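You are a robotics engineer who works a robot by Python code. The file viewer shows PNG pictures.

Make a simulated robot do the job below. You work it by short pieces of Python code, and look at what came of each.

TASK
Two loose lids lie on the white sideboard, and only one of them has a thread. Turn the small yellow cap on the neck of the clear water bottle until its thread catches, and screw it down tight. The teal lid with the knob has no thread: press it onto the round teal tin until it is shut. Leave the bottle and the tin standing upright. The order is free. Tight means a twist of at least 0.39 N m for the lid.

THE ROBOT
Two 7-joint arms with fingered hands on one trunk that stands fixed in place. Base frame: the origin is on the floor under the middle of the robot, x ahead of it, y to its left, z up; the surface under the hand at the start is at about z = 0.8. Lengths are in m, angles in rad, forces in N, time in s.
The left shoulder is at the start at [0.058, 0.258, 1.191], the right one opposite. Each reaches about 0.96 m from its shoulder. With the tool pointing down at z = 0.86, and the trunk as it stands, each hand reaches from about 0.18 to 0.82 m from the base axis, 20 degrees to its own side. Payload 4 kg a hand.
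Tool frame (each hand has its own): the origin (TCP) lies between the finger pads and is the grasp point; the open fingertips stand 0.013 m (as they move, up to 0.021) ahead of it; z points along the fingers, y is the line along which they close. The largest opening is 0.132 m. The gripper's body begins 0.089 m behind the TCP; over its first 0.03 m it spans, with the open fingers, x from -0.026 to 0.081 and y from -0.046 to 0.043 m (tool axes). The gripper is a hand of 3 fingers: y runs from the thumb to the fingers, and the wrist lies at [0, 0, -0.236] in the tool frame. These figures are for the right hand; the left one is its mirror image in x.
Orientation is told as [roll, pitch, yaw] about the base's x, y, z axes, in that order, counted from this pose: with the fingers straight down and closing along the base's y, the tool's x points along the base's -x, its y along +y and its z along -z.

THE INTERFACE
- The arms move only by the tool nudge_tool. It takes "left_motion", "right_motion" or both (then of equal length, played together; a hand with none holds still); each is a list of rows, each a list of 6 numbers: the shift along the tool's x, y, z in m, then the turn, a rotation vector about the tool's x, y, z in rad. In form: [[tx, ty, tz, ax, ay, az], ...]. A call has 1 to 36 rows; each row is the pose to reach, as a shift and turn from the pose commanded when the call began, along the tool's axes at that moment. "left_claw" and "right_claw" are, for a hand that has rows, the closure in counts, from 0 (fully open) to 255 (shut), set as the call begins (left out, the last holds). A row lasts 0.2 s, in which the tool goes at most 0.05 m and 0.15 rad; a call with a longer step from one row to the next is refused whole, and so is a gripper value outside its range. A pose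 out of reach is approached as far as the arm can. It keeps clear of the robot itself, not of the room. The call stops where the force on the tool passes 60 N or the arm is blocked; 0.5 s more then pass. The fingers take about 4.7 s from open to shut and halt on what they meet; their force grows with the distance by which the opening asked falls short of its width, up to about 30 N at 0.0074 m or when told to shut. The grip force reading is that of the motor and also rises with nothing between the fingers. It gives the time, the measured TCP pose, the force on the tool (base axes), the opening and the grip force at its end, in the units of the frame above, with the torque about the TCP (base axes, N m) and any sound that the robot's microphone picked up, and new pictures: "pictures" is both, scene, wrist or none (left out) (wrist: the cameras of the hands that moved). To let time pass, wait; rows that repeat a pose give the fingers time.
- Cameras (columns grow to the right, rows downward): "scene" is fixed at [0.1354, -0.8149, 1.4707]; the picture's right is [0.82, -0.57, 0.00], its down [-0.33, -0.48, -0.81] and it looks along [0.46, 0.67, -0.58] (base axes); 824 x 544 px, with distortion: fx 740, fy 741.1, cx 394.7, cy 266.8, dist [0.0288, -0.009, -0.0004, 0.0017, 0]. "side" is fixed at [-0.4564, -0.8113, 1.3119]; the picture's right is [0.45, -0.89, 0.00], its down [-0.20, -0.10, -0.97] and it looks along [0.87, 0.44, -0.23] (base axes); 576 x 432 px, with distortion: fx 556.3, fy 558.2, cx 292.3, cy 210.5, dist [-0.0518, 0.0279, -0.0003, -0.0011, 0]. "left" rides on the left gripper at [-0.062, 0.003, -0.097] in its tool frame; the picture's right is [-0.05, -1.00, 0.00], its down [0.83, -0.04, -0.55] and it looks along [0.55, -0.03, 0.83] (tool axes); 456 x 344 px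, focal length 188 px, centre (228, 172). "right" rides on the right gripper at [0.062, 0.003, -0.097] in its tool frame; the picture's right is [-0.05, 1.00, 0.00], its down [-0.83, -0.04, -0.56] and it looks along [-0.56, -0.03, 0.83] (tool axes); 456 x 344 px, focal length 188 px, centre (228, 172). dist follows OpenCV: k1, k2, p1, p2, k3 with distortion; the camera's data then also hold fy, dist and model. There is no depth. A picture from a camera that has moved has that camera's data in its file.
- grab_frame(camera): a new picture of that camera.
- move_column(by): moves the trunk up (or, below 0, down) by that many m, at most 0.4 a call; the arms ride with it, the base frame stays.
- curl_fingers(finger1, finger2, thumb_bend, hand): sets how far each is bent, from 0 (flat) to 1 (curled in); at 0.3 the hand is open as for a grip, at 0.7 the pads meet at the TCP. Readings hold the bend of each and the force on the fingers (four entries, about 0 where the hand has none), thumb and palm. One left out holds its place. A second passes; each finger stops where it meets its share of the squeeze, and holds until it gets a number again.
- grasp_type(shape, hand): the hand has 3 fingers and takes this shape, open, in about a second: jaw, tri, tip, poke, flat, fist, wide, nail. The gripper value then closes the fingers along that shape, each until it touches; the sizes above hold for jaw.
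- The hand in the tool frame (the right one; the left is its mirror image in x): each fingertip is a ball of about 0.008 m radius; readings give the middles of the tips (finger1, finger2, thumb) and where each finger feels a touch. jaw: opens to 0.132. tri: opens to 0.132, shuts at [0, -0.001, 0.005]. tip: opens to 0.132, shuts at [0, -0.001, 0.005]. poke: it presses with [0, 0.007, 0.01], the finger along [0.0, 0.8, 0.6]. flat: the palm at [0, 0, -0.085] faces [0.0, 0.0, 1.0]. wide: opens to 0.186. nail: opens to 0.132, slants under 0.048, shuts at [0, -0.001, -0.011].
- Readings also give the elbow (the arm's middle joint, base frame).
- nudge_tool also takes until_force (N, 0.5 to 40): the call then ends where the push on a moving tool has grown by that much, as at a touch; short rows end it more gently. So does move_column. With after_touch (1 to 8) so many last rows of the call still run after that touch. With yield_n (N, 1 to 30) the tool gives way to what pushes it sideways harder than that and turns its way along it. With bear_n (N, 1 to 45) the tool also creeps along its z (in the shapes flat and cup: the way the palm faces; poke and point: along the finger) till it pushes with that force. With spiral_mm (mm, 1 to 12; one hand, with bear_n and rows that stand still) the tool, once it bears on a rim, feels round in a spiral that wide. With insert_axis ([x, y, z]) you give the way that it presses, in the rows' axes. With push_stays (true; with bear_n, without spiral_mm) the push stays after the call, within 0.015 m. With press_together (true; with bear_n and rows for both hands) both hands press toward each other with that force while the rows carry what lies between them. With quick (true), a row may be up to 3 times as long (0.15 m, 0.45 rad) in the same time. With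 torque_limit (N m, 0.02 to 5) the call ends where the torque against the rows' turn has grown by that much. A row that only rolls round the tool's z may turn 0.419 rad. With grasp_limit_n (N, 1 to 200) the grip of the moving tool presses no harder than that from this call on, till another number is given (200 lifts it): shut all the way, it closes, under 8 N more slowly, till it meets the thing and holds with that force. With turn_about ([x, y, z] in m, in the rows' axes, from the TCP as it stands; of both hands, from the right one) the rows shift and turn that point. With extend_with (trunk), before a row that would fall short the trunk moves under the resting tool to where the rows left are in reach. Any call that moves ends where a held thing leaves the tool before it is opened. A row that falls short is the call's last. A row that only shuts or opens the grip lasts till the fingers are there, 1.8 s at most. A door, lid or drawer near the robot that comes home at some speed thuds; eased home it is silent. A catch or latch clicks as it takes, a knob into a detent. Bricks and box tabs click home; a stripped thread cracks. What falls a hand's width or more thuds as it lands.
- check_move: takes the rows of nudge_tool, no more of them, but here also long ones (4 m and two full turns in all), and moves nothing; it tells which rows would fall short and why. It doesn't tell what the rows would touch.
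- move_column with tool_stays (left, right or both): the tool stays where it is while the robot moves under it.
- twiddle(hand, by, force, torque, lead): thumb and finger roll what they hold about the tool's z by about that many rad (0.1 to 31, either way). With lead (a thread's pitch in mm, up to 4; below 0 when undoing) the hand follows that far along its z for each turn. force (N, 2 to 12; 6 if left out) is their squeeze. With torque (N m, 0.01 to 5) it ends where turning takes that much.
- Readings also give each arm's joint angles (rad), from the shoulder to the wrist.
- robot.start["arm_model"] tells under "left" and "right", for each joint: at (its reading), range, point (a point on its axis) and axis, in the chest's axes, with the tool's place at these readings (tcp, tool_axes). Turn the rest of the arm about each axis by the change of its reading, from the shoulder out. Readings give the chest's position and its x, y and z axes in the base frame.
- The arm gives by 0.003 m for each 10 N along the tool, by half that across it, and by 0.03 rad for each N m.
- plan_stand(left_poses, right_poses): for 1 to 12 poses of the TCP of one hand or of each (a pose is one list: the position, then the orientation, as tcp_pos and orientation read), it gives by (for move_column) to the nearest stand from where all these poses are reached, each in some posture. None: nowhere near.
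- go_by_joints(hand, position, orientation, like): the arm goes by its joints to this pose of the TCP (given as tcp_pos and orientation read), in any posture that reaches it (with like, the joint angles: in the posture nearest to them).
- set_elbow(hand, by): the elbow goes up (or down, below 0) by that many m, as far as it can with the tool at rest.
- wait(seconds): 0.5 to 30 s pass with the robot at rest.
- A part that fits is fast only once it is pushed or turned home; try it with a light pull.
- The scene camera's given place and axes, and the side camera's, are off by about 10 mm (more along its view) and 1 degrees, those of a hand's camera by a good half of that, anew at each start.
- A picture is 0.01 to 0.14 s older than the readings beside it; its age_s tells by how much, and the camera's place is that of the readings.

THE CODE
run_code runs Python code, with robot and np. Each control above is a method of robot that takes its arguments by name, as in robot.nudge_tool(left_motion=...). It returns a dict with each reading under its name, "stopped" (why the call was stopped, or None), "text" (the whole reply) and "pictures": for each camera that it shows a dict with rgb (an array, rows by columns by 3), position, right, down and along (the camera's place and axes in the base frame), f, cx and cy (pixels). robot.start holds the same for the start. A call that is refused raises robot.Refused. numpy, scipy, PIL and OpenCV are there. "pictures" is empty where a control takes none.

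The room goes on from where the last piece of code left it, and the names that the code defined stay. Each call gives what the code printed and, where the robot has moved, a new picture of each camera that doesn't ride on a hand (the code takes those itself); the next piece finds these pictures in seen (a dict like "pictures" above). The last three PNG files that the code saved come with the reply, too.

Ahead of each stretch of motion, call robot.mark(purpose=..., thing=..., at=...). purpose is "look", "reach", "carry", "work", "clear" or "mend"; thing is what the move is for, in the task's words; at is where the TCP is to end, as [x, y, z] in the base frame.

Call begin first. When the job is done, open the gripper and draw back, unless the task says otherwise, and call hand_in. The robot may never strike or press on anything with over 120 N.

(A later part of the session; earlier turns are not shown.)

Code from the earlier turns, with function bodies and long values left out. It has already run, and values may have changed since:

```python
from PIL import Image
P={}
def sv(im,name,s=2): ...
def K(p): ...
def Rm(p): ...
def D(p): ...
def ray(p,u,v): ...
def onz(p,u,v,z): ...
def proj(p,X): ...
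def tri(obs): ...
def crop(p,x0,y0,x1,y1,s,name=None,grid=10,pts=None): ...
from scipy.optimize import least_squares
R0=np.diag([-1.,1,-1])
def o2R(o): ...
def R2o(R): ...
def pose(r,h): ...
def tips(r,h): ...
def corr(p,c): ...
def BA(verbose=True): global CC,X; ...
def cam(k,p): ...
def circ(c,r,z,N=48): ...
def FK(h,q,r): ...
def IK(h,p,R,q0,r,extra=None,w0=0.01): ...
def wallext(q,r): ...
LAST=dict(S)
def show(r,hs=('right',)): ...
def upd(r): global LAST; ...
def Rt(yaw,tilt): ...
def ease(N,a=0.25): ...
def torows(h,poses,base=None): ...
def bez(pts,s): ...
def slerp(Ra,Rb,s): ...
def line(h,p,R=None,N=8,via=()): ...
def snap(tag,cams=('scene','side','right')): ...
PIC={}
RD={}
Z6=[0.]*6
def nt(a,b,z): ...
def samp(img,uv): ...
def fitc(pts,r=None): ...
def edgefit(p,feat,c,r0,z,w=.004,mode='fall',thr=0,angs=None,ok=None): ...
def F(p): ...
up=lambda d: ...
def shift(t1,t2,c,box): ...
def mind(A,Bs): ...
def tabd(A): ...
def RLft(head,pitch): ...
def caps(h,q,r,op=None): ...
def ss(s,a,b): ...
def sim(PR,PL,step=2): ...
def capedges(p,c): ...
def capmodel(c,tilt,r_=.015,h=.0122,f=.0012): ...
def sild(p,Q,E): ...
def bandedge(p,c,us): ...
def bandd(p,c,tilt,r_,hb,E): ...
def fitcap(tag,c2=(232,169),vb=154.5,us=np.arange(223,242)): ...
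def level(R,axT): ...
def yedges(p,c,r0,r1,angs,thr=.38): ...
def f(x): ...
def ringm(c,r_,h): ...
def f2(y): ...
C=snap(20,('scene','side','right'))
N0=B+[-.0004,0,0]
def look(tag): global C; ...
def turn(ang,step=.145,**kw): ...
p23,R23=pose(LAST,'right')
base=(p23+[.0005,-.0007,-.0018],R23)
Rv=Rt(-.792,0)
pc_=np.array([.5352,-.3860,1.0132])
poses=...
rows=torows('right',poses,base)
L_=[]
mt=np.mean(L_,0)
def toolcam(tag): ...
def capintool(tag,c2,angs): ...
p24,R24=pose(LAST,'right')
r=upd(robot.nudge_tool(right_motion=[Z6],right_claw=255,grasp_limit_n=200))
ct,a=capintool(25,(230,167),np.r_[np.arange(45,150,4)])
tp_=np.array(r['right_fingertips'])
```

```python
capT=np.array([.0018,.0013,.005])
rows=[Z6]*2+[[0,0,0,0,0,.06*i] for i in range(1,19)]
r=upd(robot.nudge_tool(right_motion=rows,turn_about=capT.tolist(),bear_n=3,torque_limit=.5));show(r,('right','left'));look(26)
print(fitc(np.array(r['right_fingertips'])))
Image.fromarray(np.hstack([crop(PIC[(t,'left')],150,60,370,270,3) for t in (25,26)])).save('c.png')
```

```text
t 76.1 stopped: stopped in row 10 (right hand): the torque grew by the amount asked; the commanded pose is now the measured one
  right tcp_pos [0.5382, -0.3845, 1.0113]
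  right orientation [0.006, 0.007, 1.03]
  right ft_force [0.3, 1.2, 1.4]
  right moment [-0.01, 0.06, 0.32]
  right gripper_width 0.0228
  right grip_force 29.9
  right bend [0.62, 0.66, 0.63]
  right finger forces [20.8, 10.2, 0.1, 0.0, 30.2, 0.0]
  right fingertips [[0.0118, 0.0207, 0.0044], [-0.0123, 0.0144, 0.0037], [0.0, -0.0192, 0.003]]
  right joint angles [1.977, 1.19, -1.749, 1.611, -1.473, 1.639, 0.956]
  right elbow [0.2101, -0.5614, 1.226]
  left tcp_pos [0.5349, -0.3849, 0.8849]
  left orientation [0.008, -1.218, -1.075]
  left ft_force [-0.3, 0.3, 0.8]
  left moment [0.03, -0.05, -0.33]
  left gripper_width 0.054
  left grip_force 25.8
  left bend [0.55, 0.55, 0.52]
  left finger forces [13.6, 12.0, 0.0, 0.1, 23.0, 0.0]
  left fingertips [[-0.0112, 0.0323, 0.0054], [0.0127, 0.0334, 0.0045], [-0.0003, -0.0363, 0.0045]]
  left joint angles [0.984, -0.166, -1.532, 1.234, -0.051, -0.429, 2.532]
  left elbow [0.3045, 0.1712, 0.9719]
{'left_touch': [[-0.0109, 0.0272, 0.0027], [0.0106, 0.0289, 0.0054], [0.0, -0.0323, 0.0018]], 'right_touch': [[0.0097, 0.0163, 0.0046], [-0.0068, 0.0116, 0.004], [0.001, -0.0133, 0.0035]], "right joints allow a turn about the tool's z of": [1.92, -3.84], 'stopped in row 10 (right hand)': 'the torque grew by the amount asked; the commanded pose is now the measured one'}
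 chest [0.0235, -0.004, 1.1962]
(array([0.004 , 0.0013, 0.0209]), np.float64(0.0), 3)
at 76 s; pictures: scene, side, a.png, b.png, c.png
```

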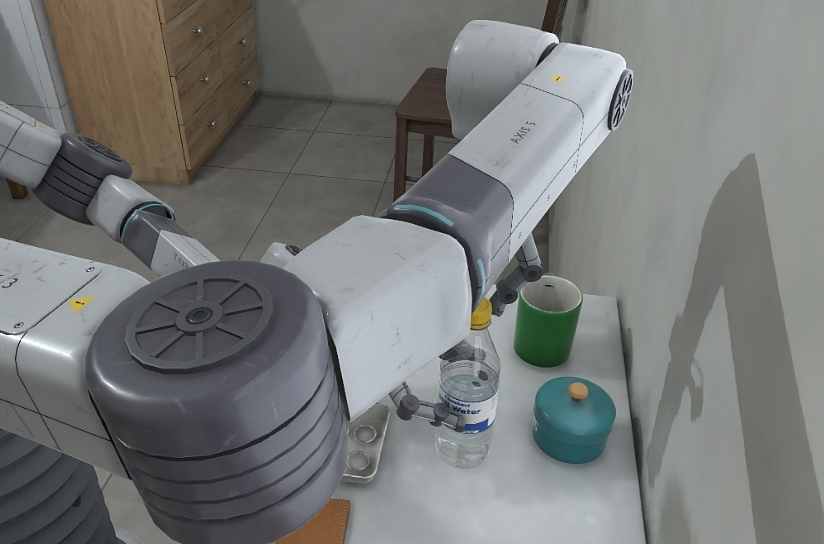

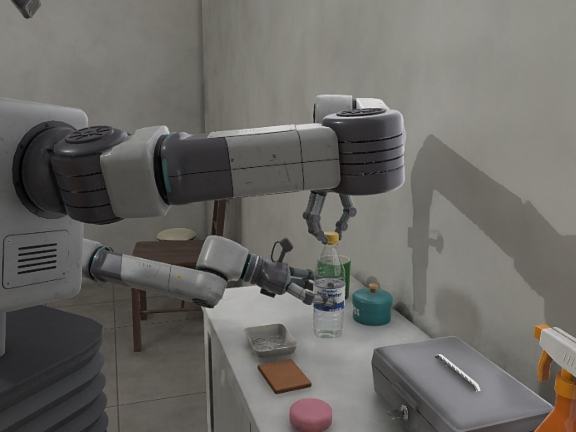

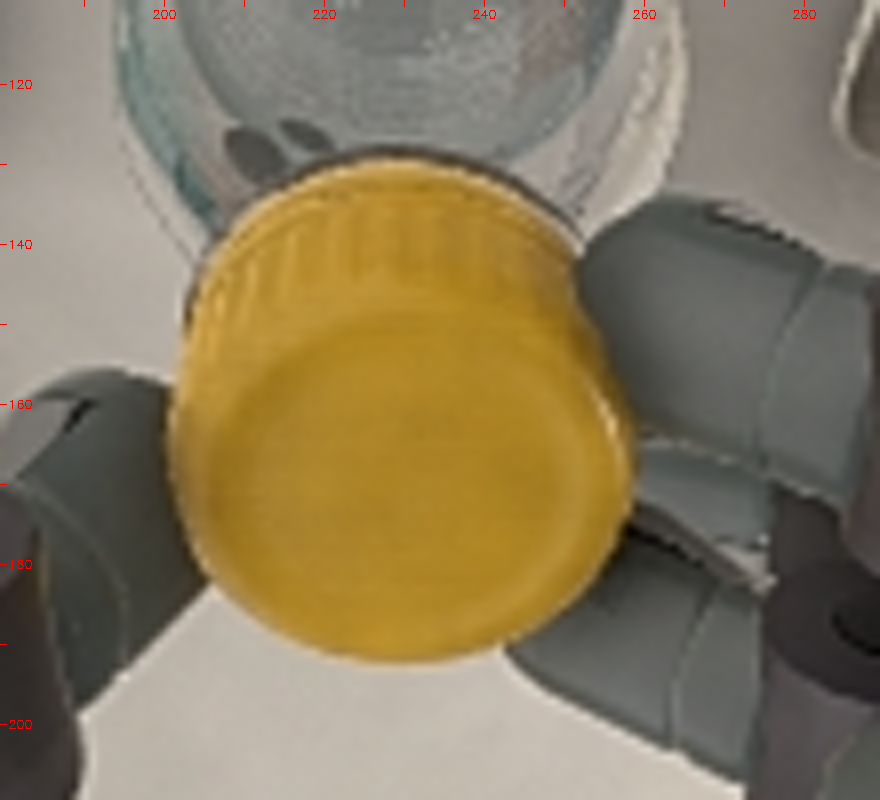

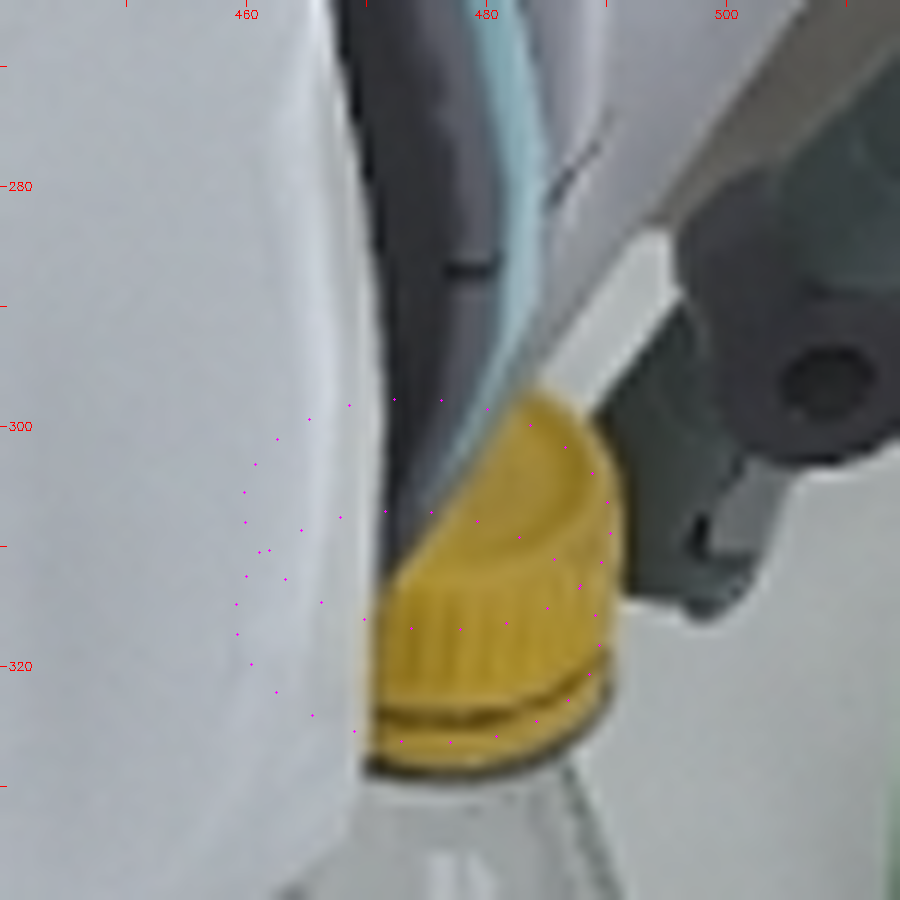

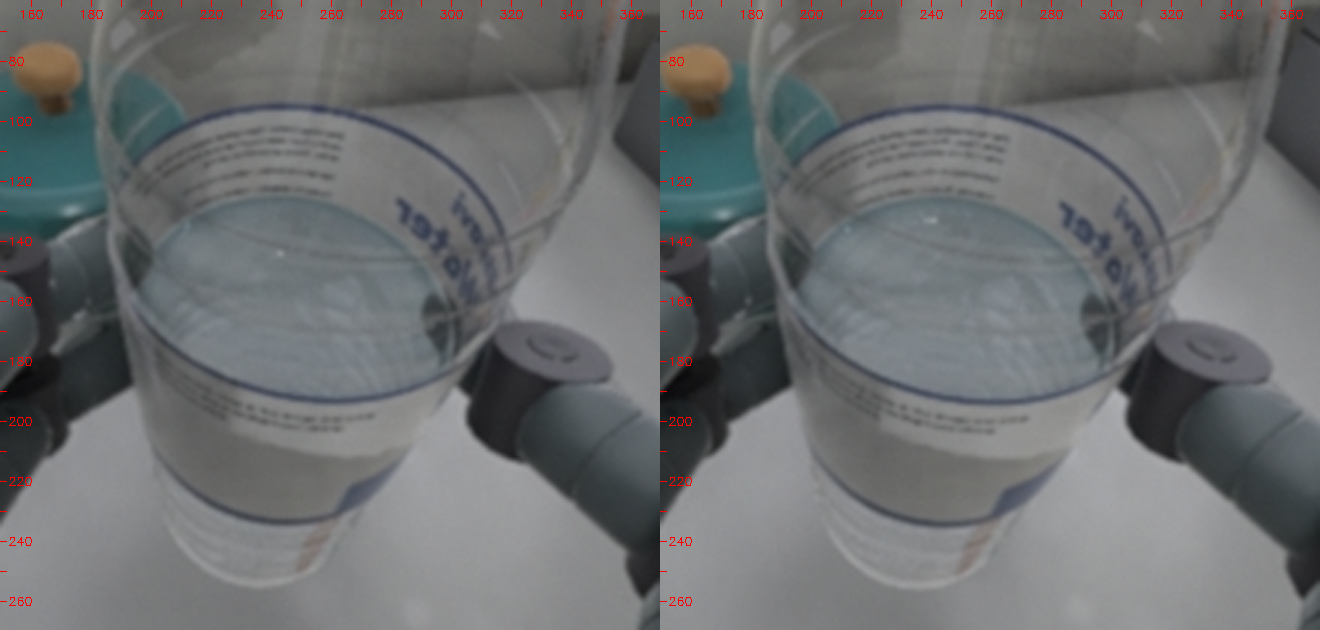

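```python
capT=np.array([.003,.0013,.005])
rows=[[0,0,0,0,0,a] for a in (.02,.04,.055,.055,.055)]
r=upd(robot.nudge_tool(right_motion=rows,turn_about=capT.tolist(),torque_limit=.32));show(r,('right','left'))
```

```text
t 77.2 stopped: None
  right tcp_pos [0.5378, -0.3841, 1.0113]
  right orientation [0.004, 0.01, 0.974]
  right ft_force [-0.5, 1.4, -0.5]
  right moment [-0.02, 0.01, 0.4]
  right gripper_width 0.0228
  right grip_force 29.7
  right bend [0.63, 0.67, 0.63]
  right finger forces [22.0, 9.2, 0.0, 0.0, 31.2, 0.0]
  right fingertips [[0.0118, 0.0207, 0.0044], [-0.0123, 0.0144, 0.0037], [0.0, -0.0192, 0.003]]
  right joint angles [1.976, 1.189, -1.747, 1.613, -1.477, 1.641, 1.014]
  right elbow [0.2101, -0.5614, 1.226]
  left tcp_pos [0.5347, -0.385, 0.8849]
  left orientation [0.008, -1.219, -1.079]
  left ft_force [-0.7, -0.5, -0.6]
  left moment [0.1, -0.1, -0.39]
  left gripper_width 0.054
  left grip_force 25.9
  left bend [0.55, 0.55, 0.52]
  left finger forces [13.6, 11.7, 0.1, 0.0, 22.5, 0.0]
  left fingertips [[-0.0112, 0.0323, 0.0054], [0.0127, 0.0334, 0.0045], [-0.0003, -0.0363, 0.0045]]
  left joint angles [0.986, -0.164, -1.534, 1.234, -0.049, -0.429, 2.531]
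  left elbow [0.3045, 0.1712, 0.9719]
{'left_mean force': [0.28, -0.26, 0.12], 'left_touch': [[-0.0114, 0.0268, 0.0035], [0.0109, 0.029, 0.0062], [-0.0006, -0.0324, 0.0019]], 'right_mean force': [0.47, 0.78, 0.78], 'right_touch': [[0.0099, 0.0159, 0.0052], [-0.0068, 0.0117, 0.0038], [0.0018, -0.0136, 0.0029]], "right joints allow a turn about the tool's z of": [1.92, -4.014]}
 chest [0.0235, -0.0041, 1.1962]
at 77 s; pictures: scene, side
```

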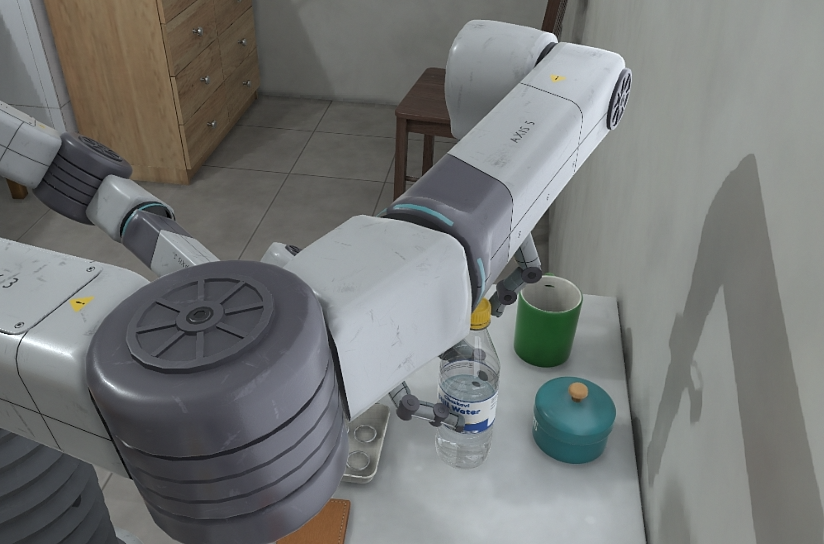

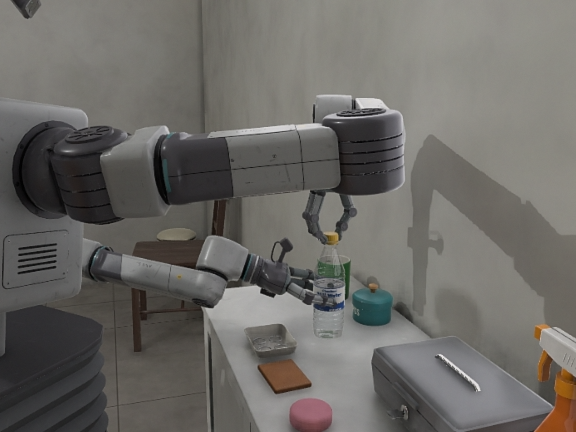

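```python
look(27)
rows=[[0,0,0,0,0,a] for a in (.025,.05,.075,.1,.12,.12)]
r=upd(robot.nudge_tool(right_motion=rows,turn_about=capT.tolist(),torque_limit=.26));show(r,('right','left'));look(28)
Image.fromarray(np.hstack([crop(PIC[(t,'right')],195,120,265,200,7) for t in (26,27,28)])).save('a.png')
Image.fromarray(np.hstack([crop(PIC[(t,'left')],150,60,370,270,3) for t in (26,28)])).save('c.png')
```

```text
t 79.3 stopped: None
  right tcp_pos [0.5382, -0.3841, 1.0109]
  right orientation [0.006, 0.009, 0.859]
  right ft_force [0.2, 0.7, 1.7]
  right moment [-0.01, 0.06, 0.56]
  right gripper_width 0.0228
  right grip_force 29.6
  right bend [0.62, 0.67, 0.63]
  right finger forces [25.2, 8.6, 0.1, 0.0, 33.3, 0.0]
  right fingertips [[0.0118, 0.0207, 0.0044], [-0.0114, 0.0139, 0.0035], [0.0, -0.0192, 0.003]]
  right joint angles [1.972, 1.189, -1.744, 1.611, -1.477, 1.639, 1.127]
  right elbow [0.2075, -0.5603, 1.2243]
  left tcp_pos [0.5347, -0.3852, 0.8849]
  left orientation [0.01, -1.218, -1.085]
  left ft_force [0.5, -1.6, 0.4]
  left moment [0.07, -0.04, -0.49]
  left gripper_width 0.0539
  left grip_force 26.2
  left bend [0.55, 0.55, 0.52]
  left finger forces [13.3, 11.6, 0.1, 0.0, 22.6, 0.1]
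  left fingertips [[-0.0112, 0.0323, 0.0054], [0.0127, 0.0334, 0.0045], [-0.0003, -0.0363, 0.0045]]
  left joint angles [0.988, -0.164, -1.536, 1.232, -0.045, -0.424, 2.529]
  left elbow [0.3025, 0.1699, 0.969]
{'left_touch': [[-0.0114, 0.027, 0.0028], [0.0112, 0.0282, 0.006], [-0.0003, -0.0319, 0.0023]], 'right_touch': [[0.0101, 0.016, 0.0049], [-0.0068, 0.0118, 0.004], [0.002, -0.0134, 0.0029]], "right joints allow a turn about the tool's z of": [1.745, -4.014]}
 chest [0.0233, -0.004, 1.1963]
at 79 s; pictures: scene, side, b.png, a.png, c.png
```

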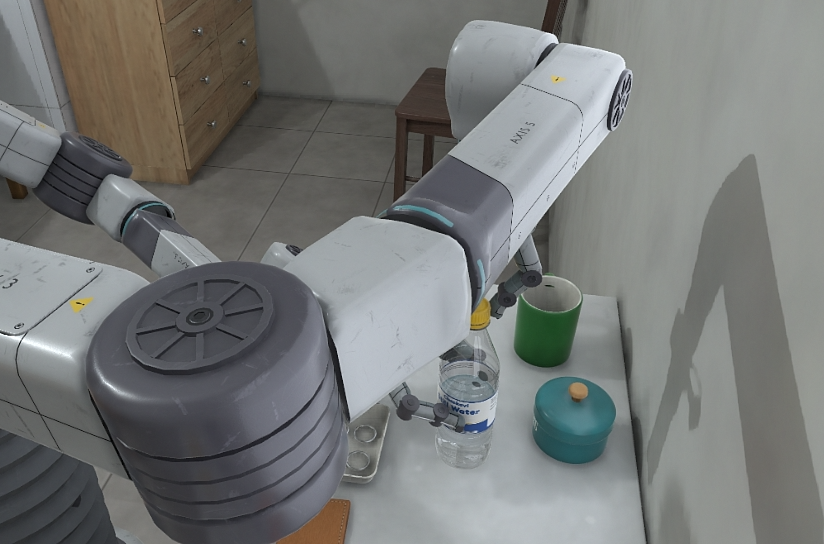

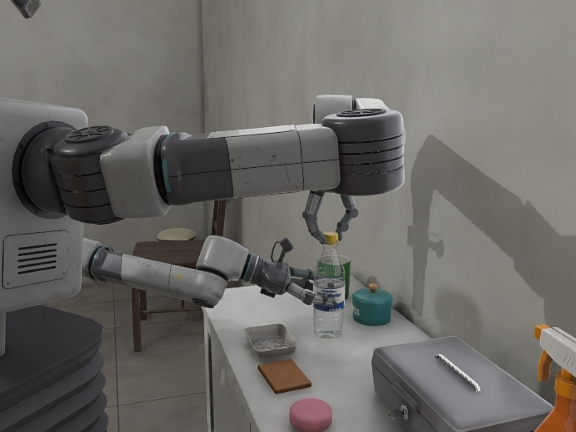

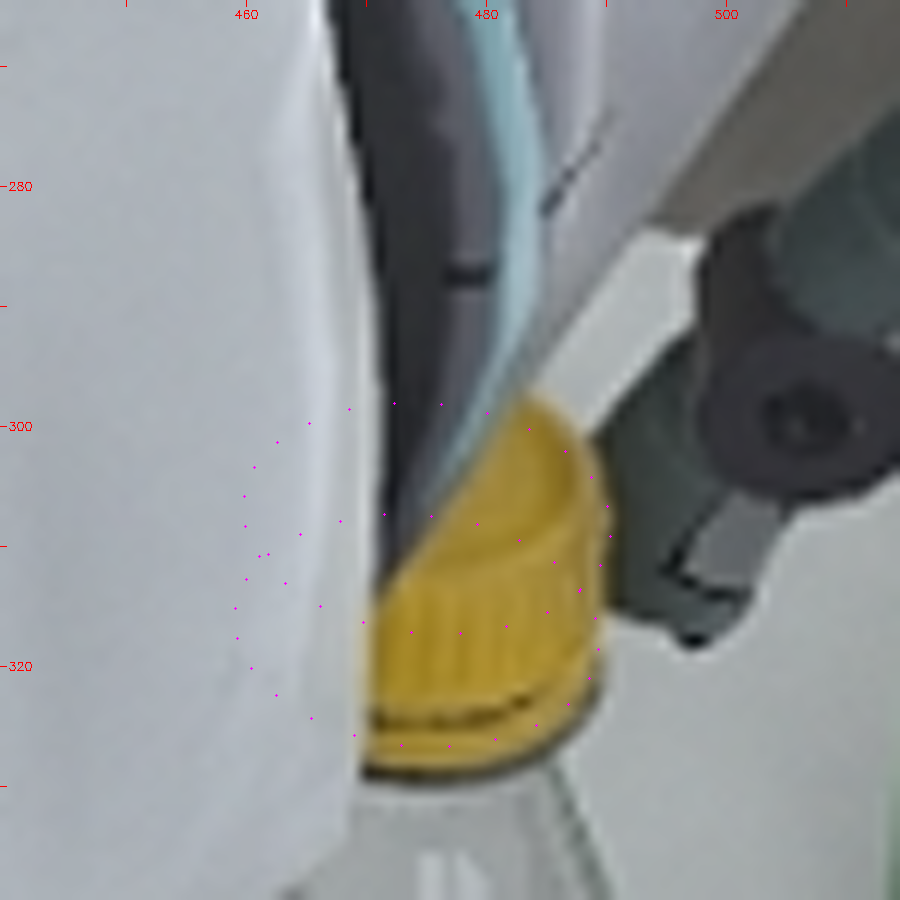

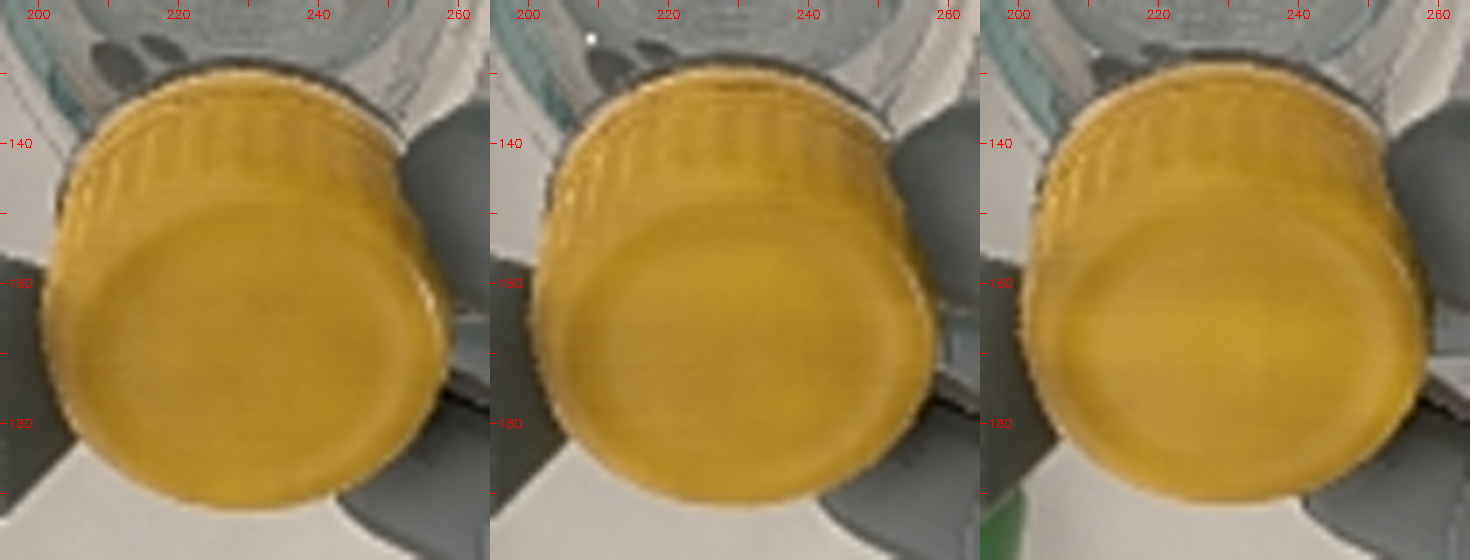

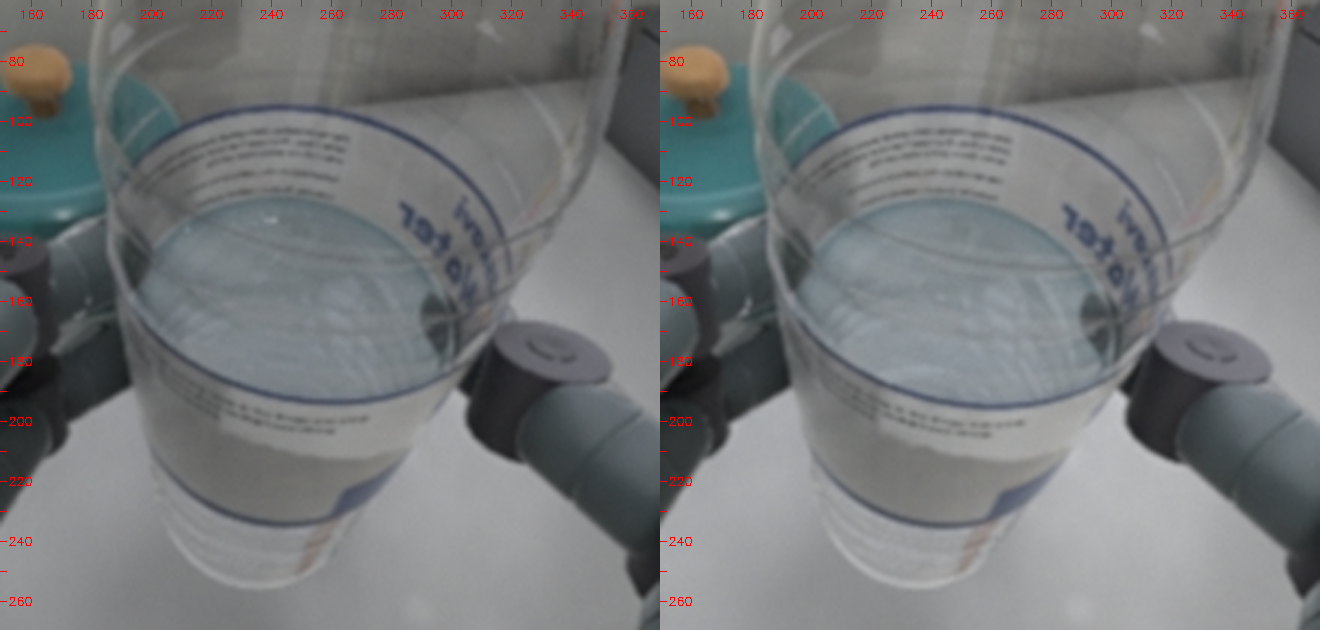

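```python
pr,Rr=pose(LAST,'right');endR=pr+[-.04,-.01,.12]
robot.mark(purpose='clear',thing='small yellow cap and clear water bottle',at=endR.round(3).tolist())
r=upd(robot.nudge_tool(right_motion=[Z6],right_claw=155));show(r,('right','left'))
assert r['right_gripper_width']>.042
pr,Rr=pose(LAST,'right');pl,Rl=pose(LAST,'left')
PR=[(bez([pr,pr+[0,0,.08],endR],s),Rr) for s in ease(14,.3)]
PL=[(pl,Rl)]*7+[(pl-Rl[:,2]*.12*s,Rl) for s in ease(7,.35)]
rowsR=torows('right',PR);rowsL=torows('left',PL)
t=robot.check_move(right_motion=rowsR,left_motion=rowsL)['text'];print(t);assert 'every row' in t
r=upd(robot.nudge_tool(right_motion=rowsR,left_motion=rowsL,right_claw=0,left_claw=0));show(r,('right','left'))
C=snap(30,('scene','side','right','left'))
Image.fromarray(np.hstack([crop(P['scene'],270,260,630,544,2),crop(C['scene'],270,260,630,544,2)])).save('a.png')
Image.fromarray(np.hstack([crop(P['side'],220,220,576,432,2),crop(C['side'],220,220,576,432,2)])).save('b.png')
crop(C['scene'],425,280,630,475,5,'c.png');
print('tin base',shift(14,30,'scene',(535,447,605,470)),'lid',shift(14,30,'scene',(528,385,546,405)))
```

```text
t 80.7 stopped: None
  right tcp_pos [0.5368, -0.385, 1.0102]
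  right orientation [0.004, 0.008, 0.845]
  right ft_force [0.2, 0.3, -0.1]
  right moment [0.01, -0.01, 0.03]
  right gripper_width 0.0522
  right grip_force 0.1
  right bend [0.54, 0.54, 0.54]
  right finger forces [0.0, 0.0, 0.0, 0.0, 0.0, 0.1]
  right fingertips [[0.0117, 0.0346, 0.0048], [-0.0117, 0.035, 0.0051], [0.0005, -0.0349, 0.0032]]
  right joint angles [1.97, 1.19, -1.744, 1.611, -1.477, 1.639, 1.141]
  right elbow [0.2075, -0.5603, 1.2243]
  left tcp_pos [0.5351, -0.3846, 0.8848]
  left orientation [0.0, -1.217, -1.058]
  left ft_force [-0.5, 0.0, -0.6]
  left moment [0.02, 0.02, -0.01]
  left gripper_width 0.054
  left grip_force 26.6
  left bend [0.56, 0.55, 0.52]
  left finger forces [12.3, 13.1, 0.0, 0.0, 24.8, 0.0]
  left fingertips [[-0.0112, 0.0323, 0.0054], [0.0116, 0.0333, 0.0052], [0.0001, -0.0377, 0.0034]]
  left joint angles [0.976, -0.168, -1.525, 1.234, -0.063, -0.44, 2.536]
  left elbow [0.3008, 0.1683, 0.9704]
{'left_mean force': [-0.65, -0.67, 0.2], 'left_touch': [[-0.0112, 0.0266, 0.003], [0.0108, 0.0281, 0.0057], [0.0002, -0.0329, 0.0008]], 'right_mean force': [0.4, 0.8, 0.84], "right joints allow a turn about the tool's z of": [1.745, -4.014]}
 chest [0.0234, -0.0042, 1.1962]
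max step 0.0145 0.0
max step 0.0259 0.0
every row is in reach
left fingertips at the last pose, as now bent (base frame): [[0.512, -0.278, 0.936], [0.509, -0.27, 0.913], [0.449, -0.308, 0.925]]
right fingertips at the last pose, as now bent (base frame): [[0.466, -0.38, 1.127], [0.481, -0.361, 1.127], [0.525, -0.417, 1.128]]
t 84.0 stopped: None
  right tcp_pos [0.4987, -0.3946, 1.1325]
  right orientation [0.005, 0.008, 0.845]
  right ft_force [-0.4, 0.8, 0.0]
  right moment [0.0, -0.01, 0.01]
  right gripper_width 0.131
  right grip_force 0.1
  right bend [0.3, 0.3, 0.3]
  right finger forces [0.0, 0.0, 0.1, 0.0, 0.0, 0.0]
  right fingertips [[0.0125, 0.0738, 0.005], [-0.0116, 0.0744, 0.005], [0.0001, -0.0744, 0.004]]
  right joint angles [2.14, 1.227, -1.635, 1.632, -1.405, 1.901, 1.155]
  right elbow [0.1912, -0.5676, 1.249]
  left tcp_pos [0.479, -0.2868, 0.9258]
  left orientation [0.0, -1.219, -1.061]
  left ft_force [0.4, 0.5, 0.5]
  left moment [-0.02, -0.01, 0.0]
  left gripper_width 0.1319
  left grip_force 0.0
  left bend [0.3, 0.3, 0.3]
  left finger forces [0.0, 0.0, 0.0, 0.1, 0.0, 0.0]
  left fingertips [[-0.0122, 0.0741, 0.0045], [0.0119, 0.0739, 0.0059], [-0.0003, -0.0745, 0.0039]]
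  left joint angles [0.97, 0.159, -1.543, 1.777, -0.063, -0.654, 2.543]
  left elbow [0.31, 0.2815, 0.9606]
{"left joints allow a turn about the tool's z of": [6.283, -1.222], "right joints allow a turn about the tool's z of": [1.745, -4.014]}
 chest [0.0231, -0.0017, 1.1959]
tin base [0.33 0.15] lid [-0.52  0.67]
at 84 s; pictures: scene, side, a.png, b.png, c.png
```

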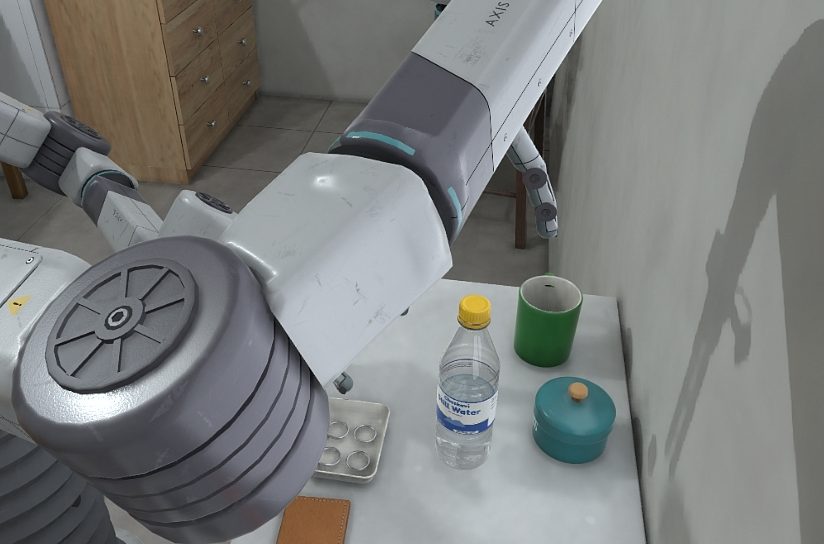

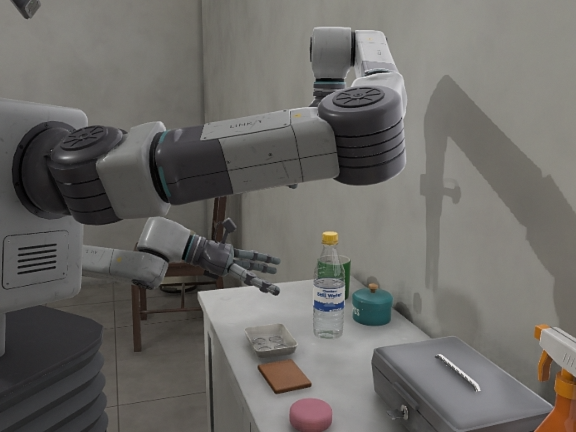

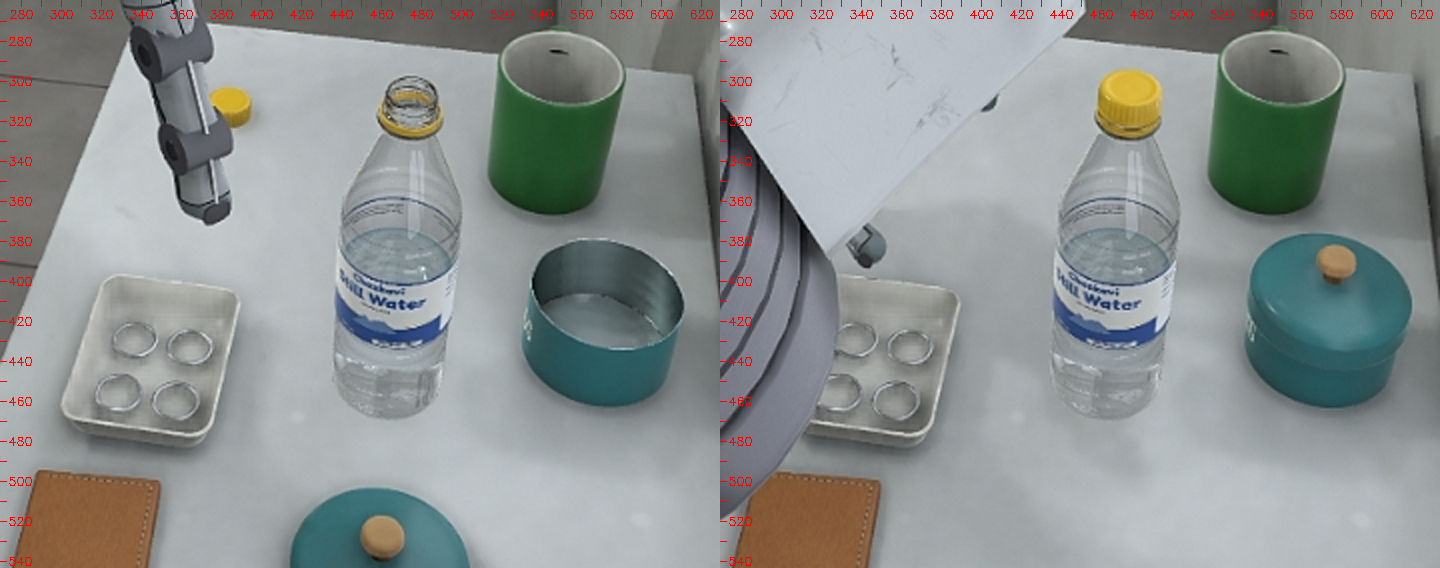

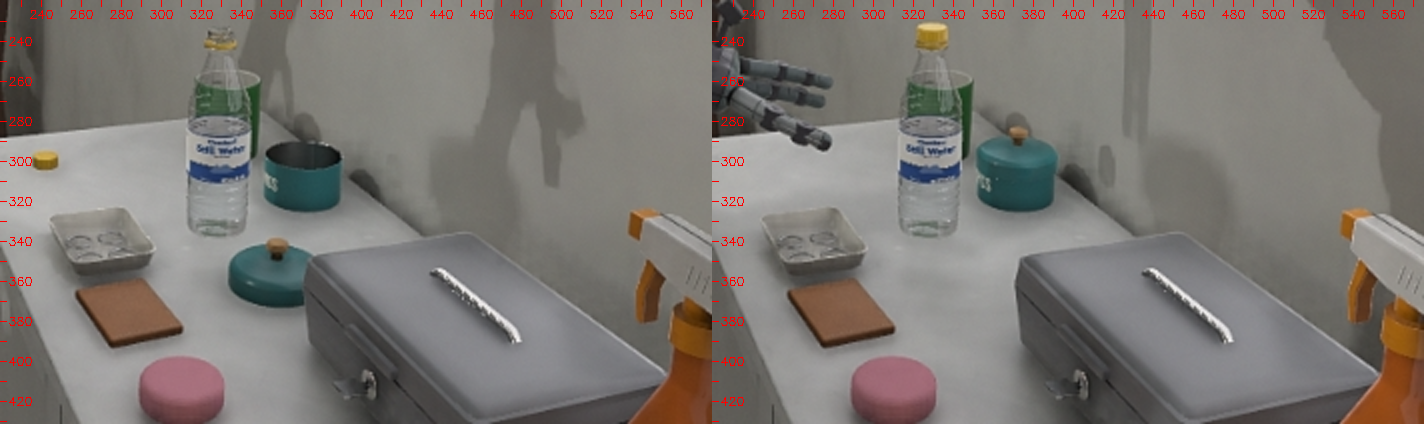

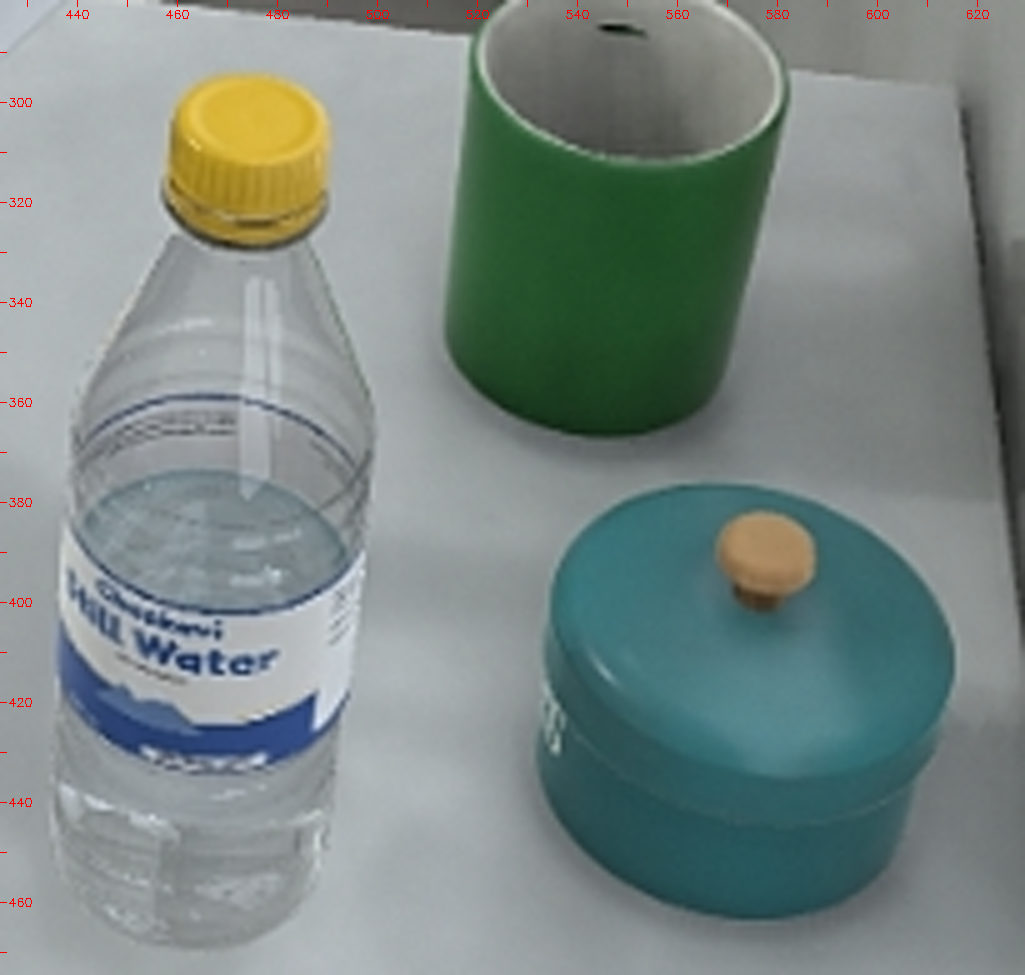

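Request:
hand_in()

```text
Handed in.
```

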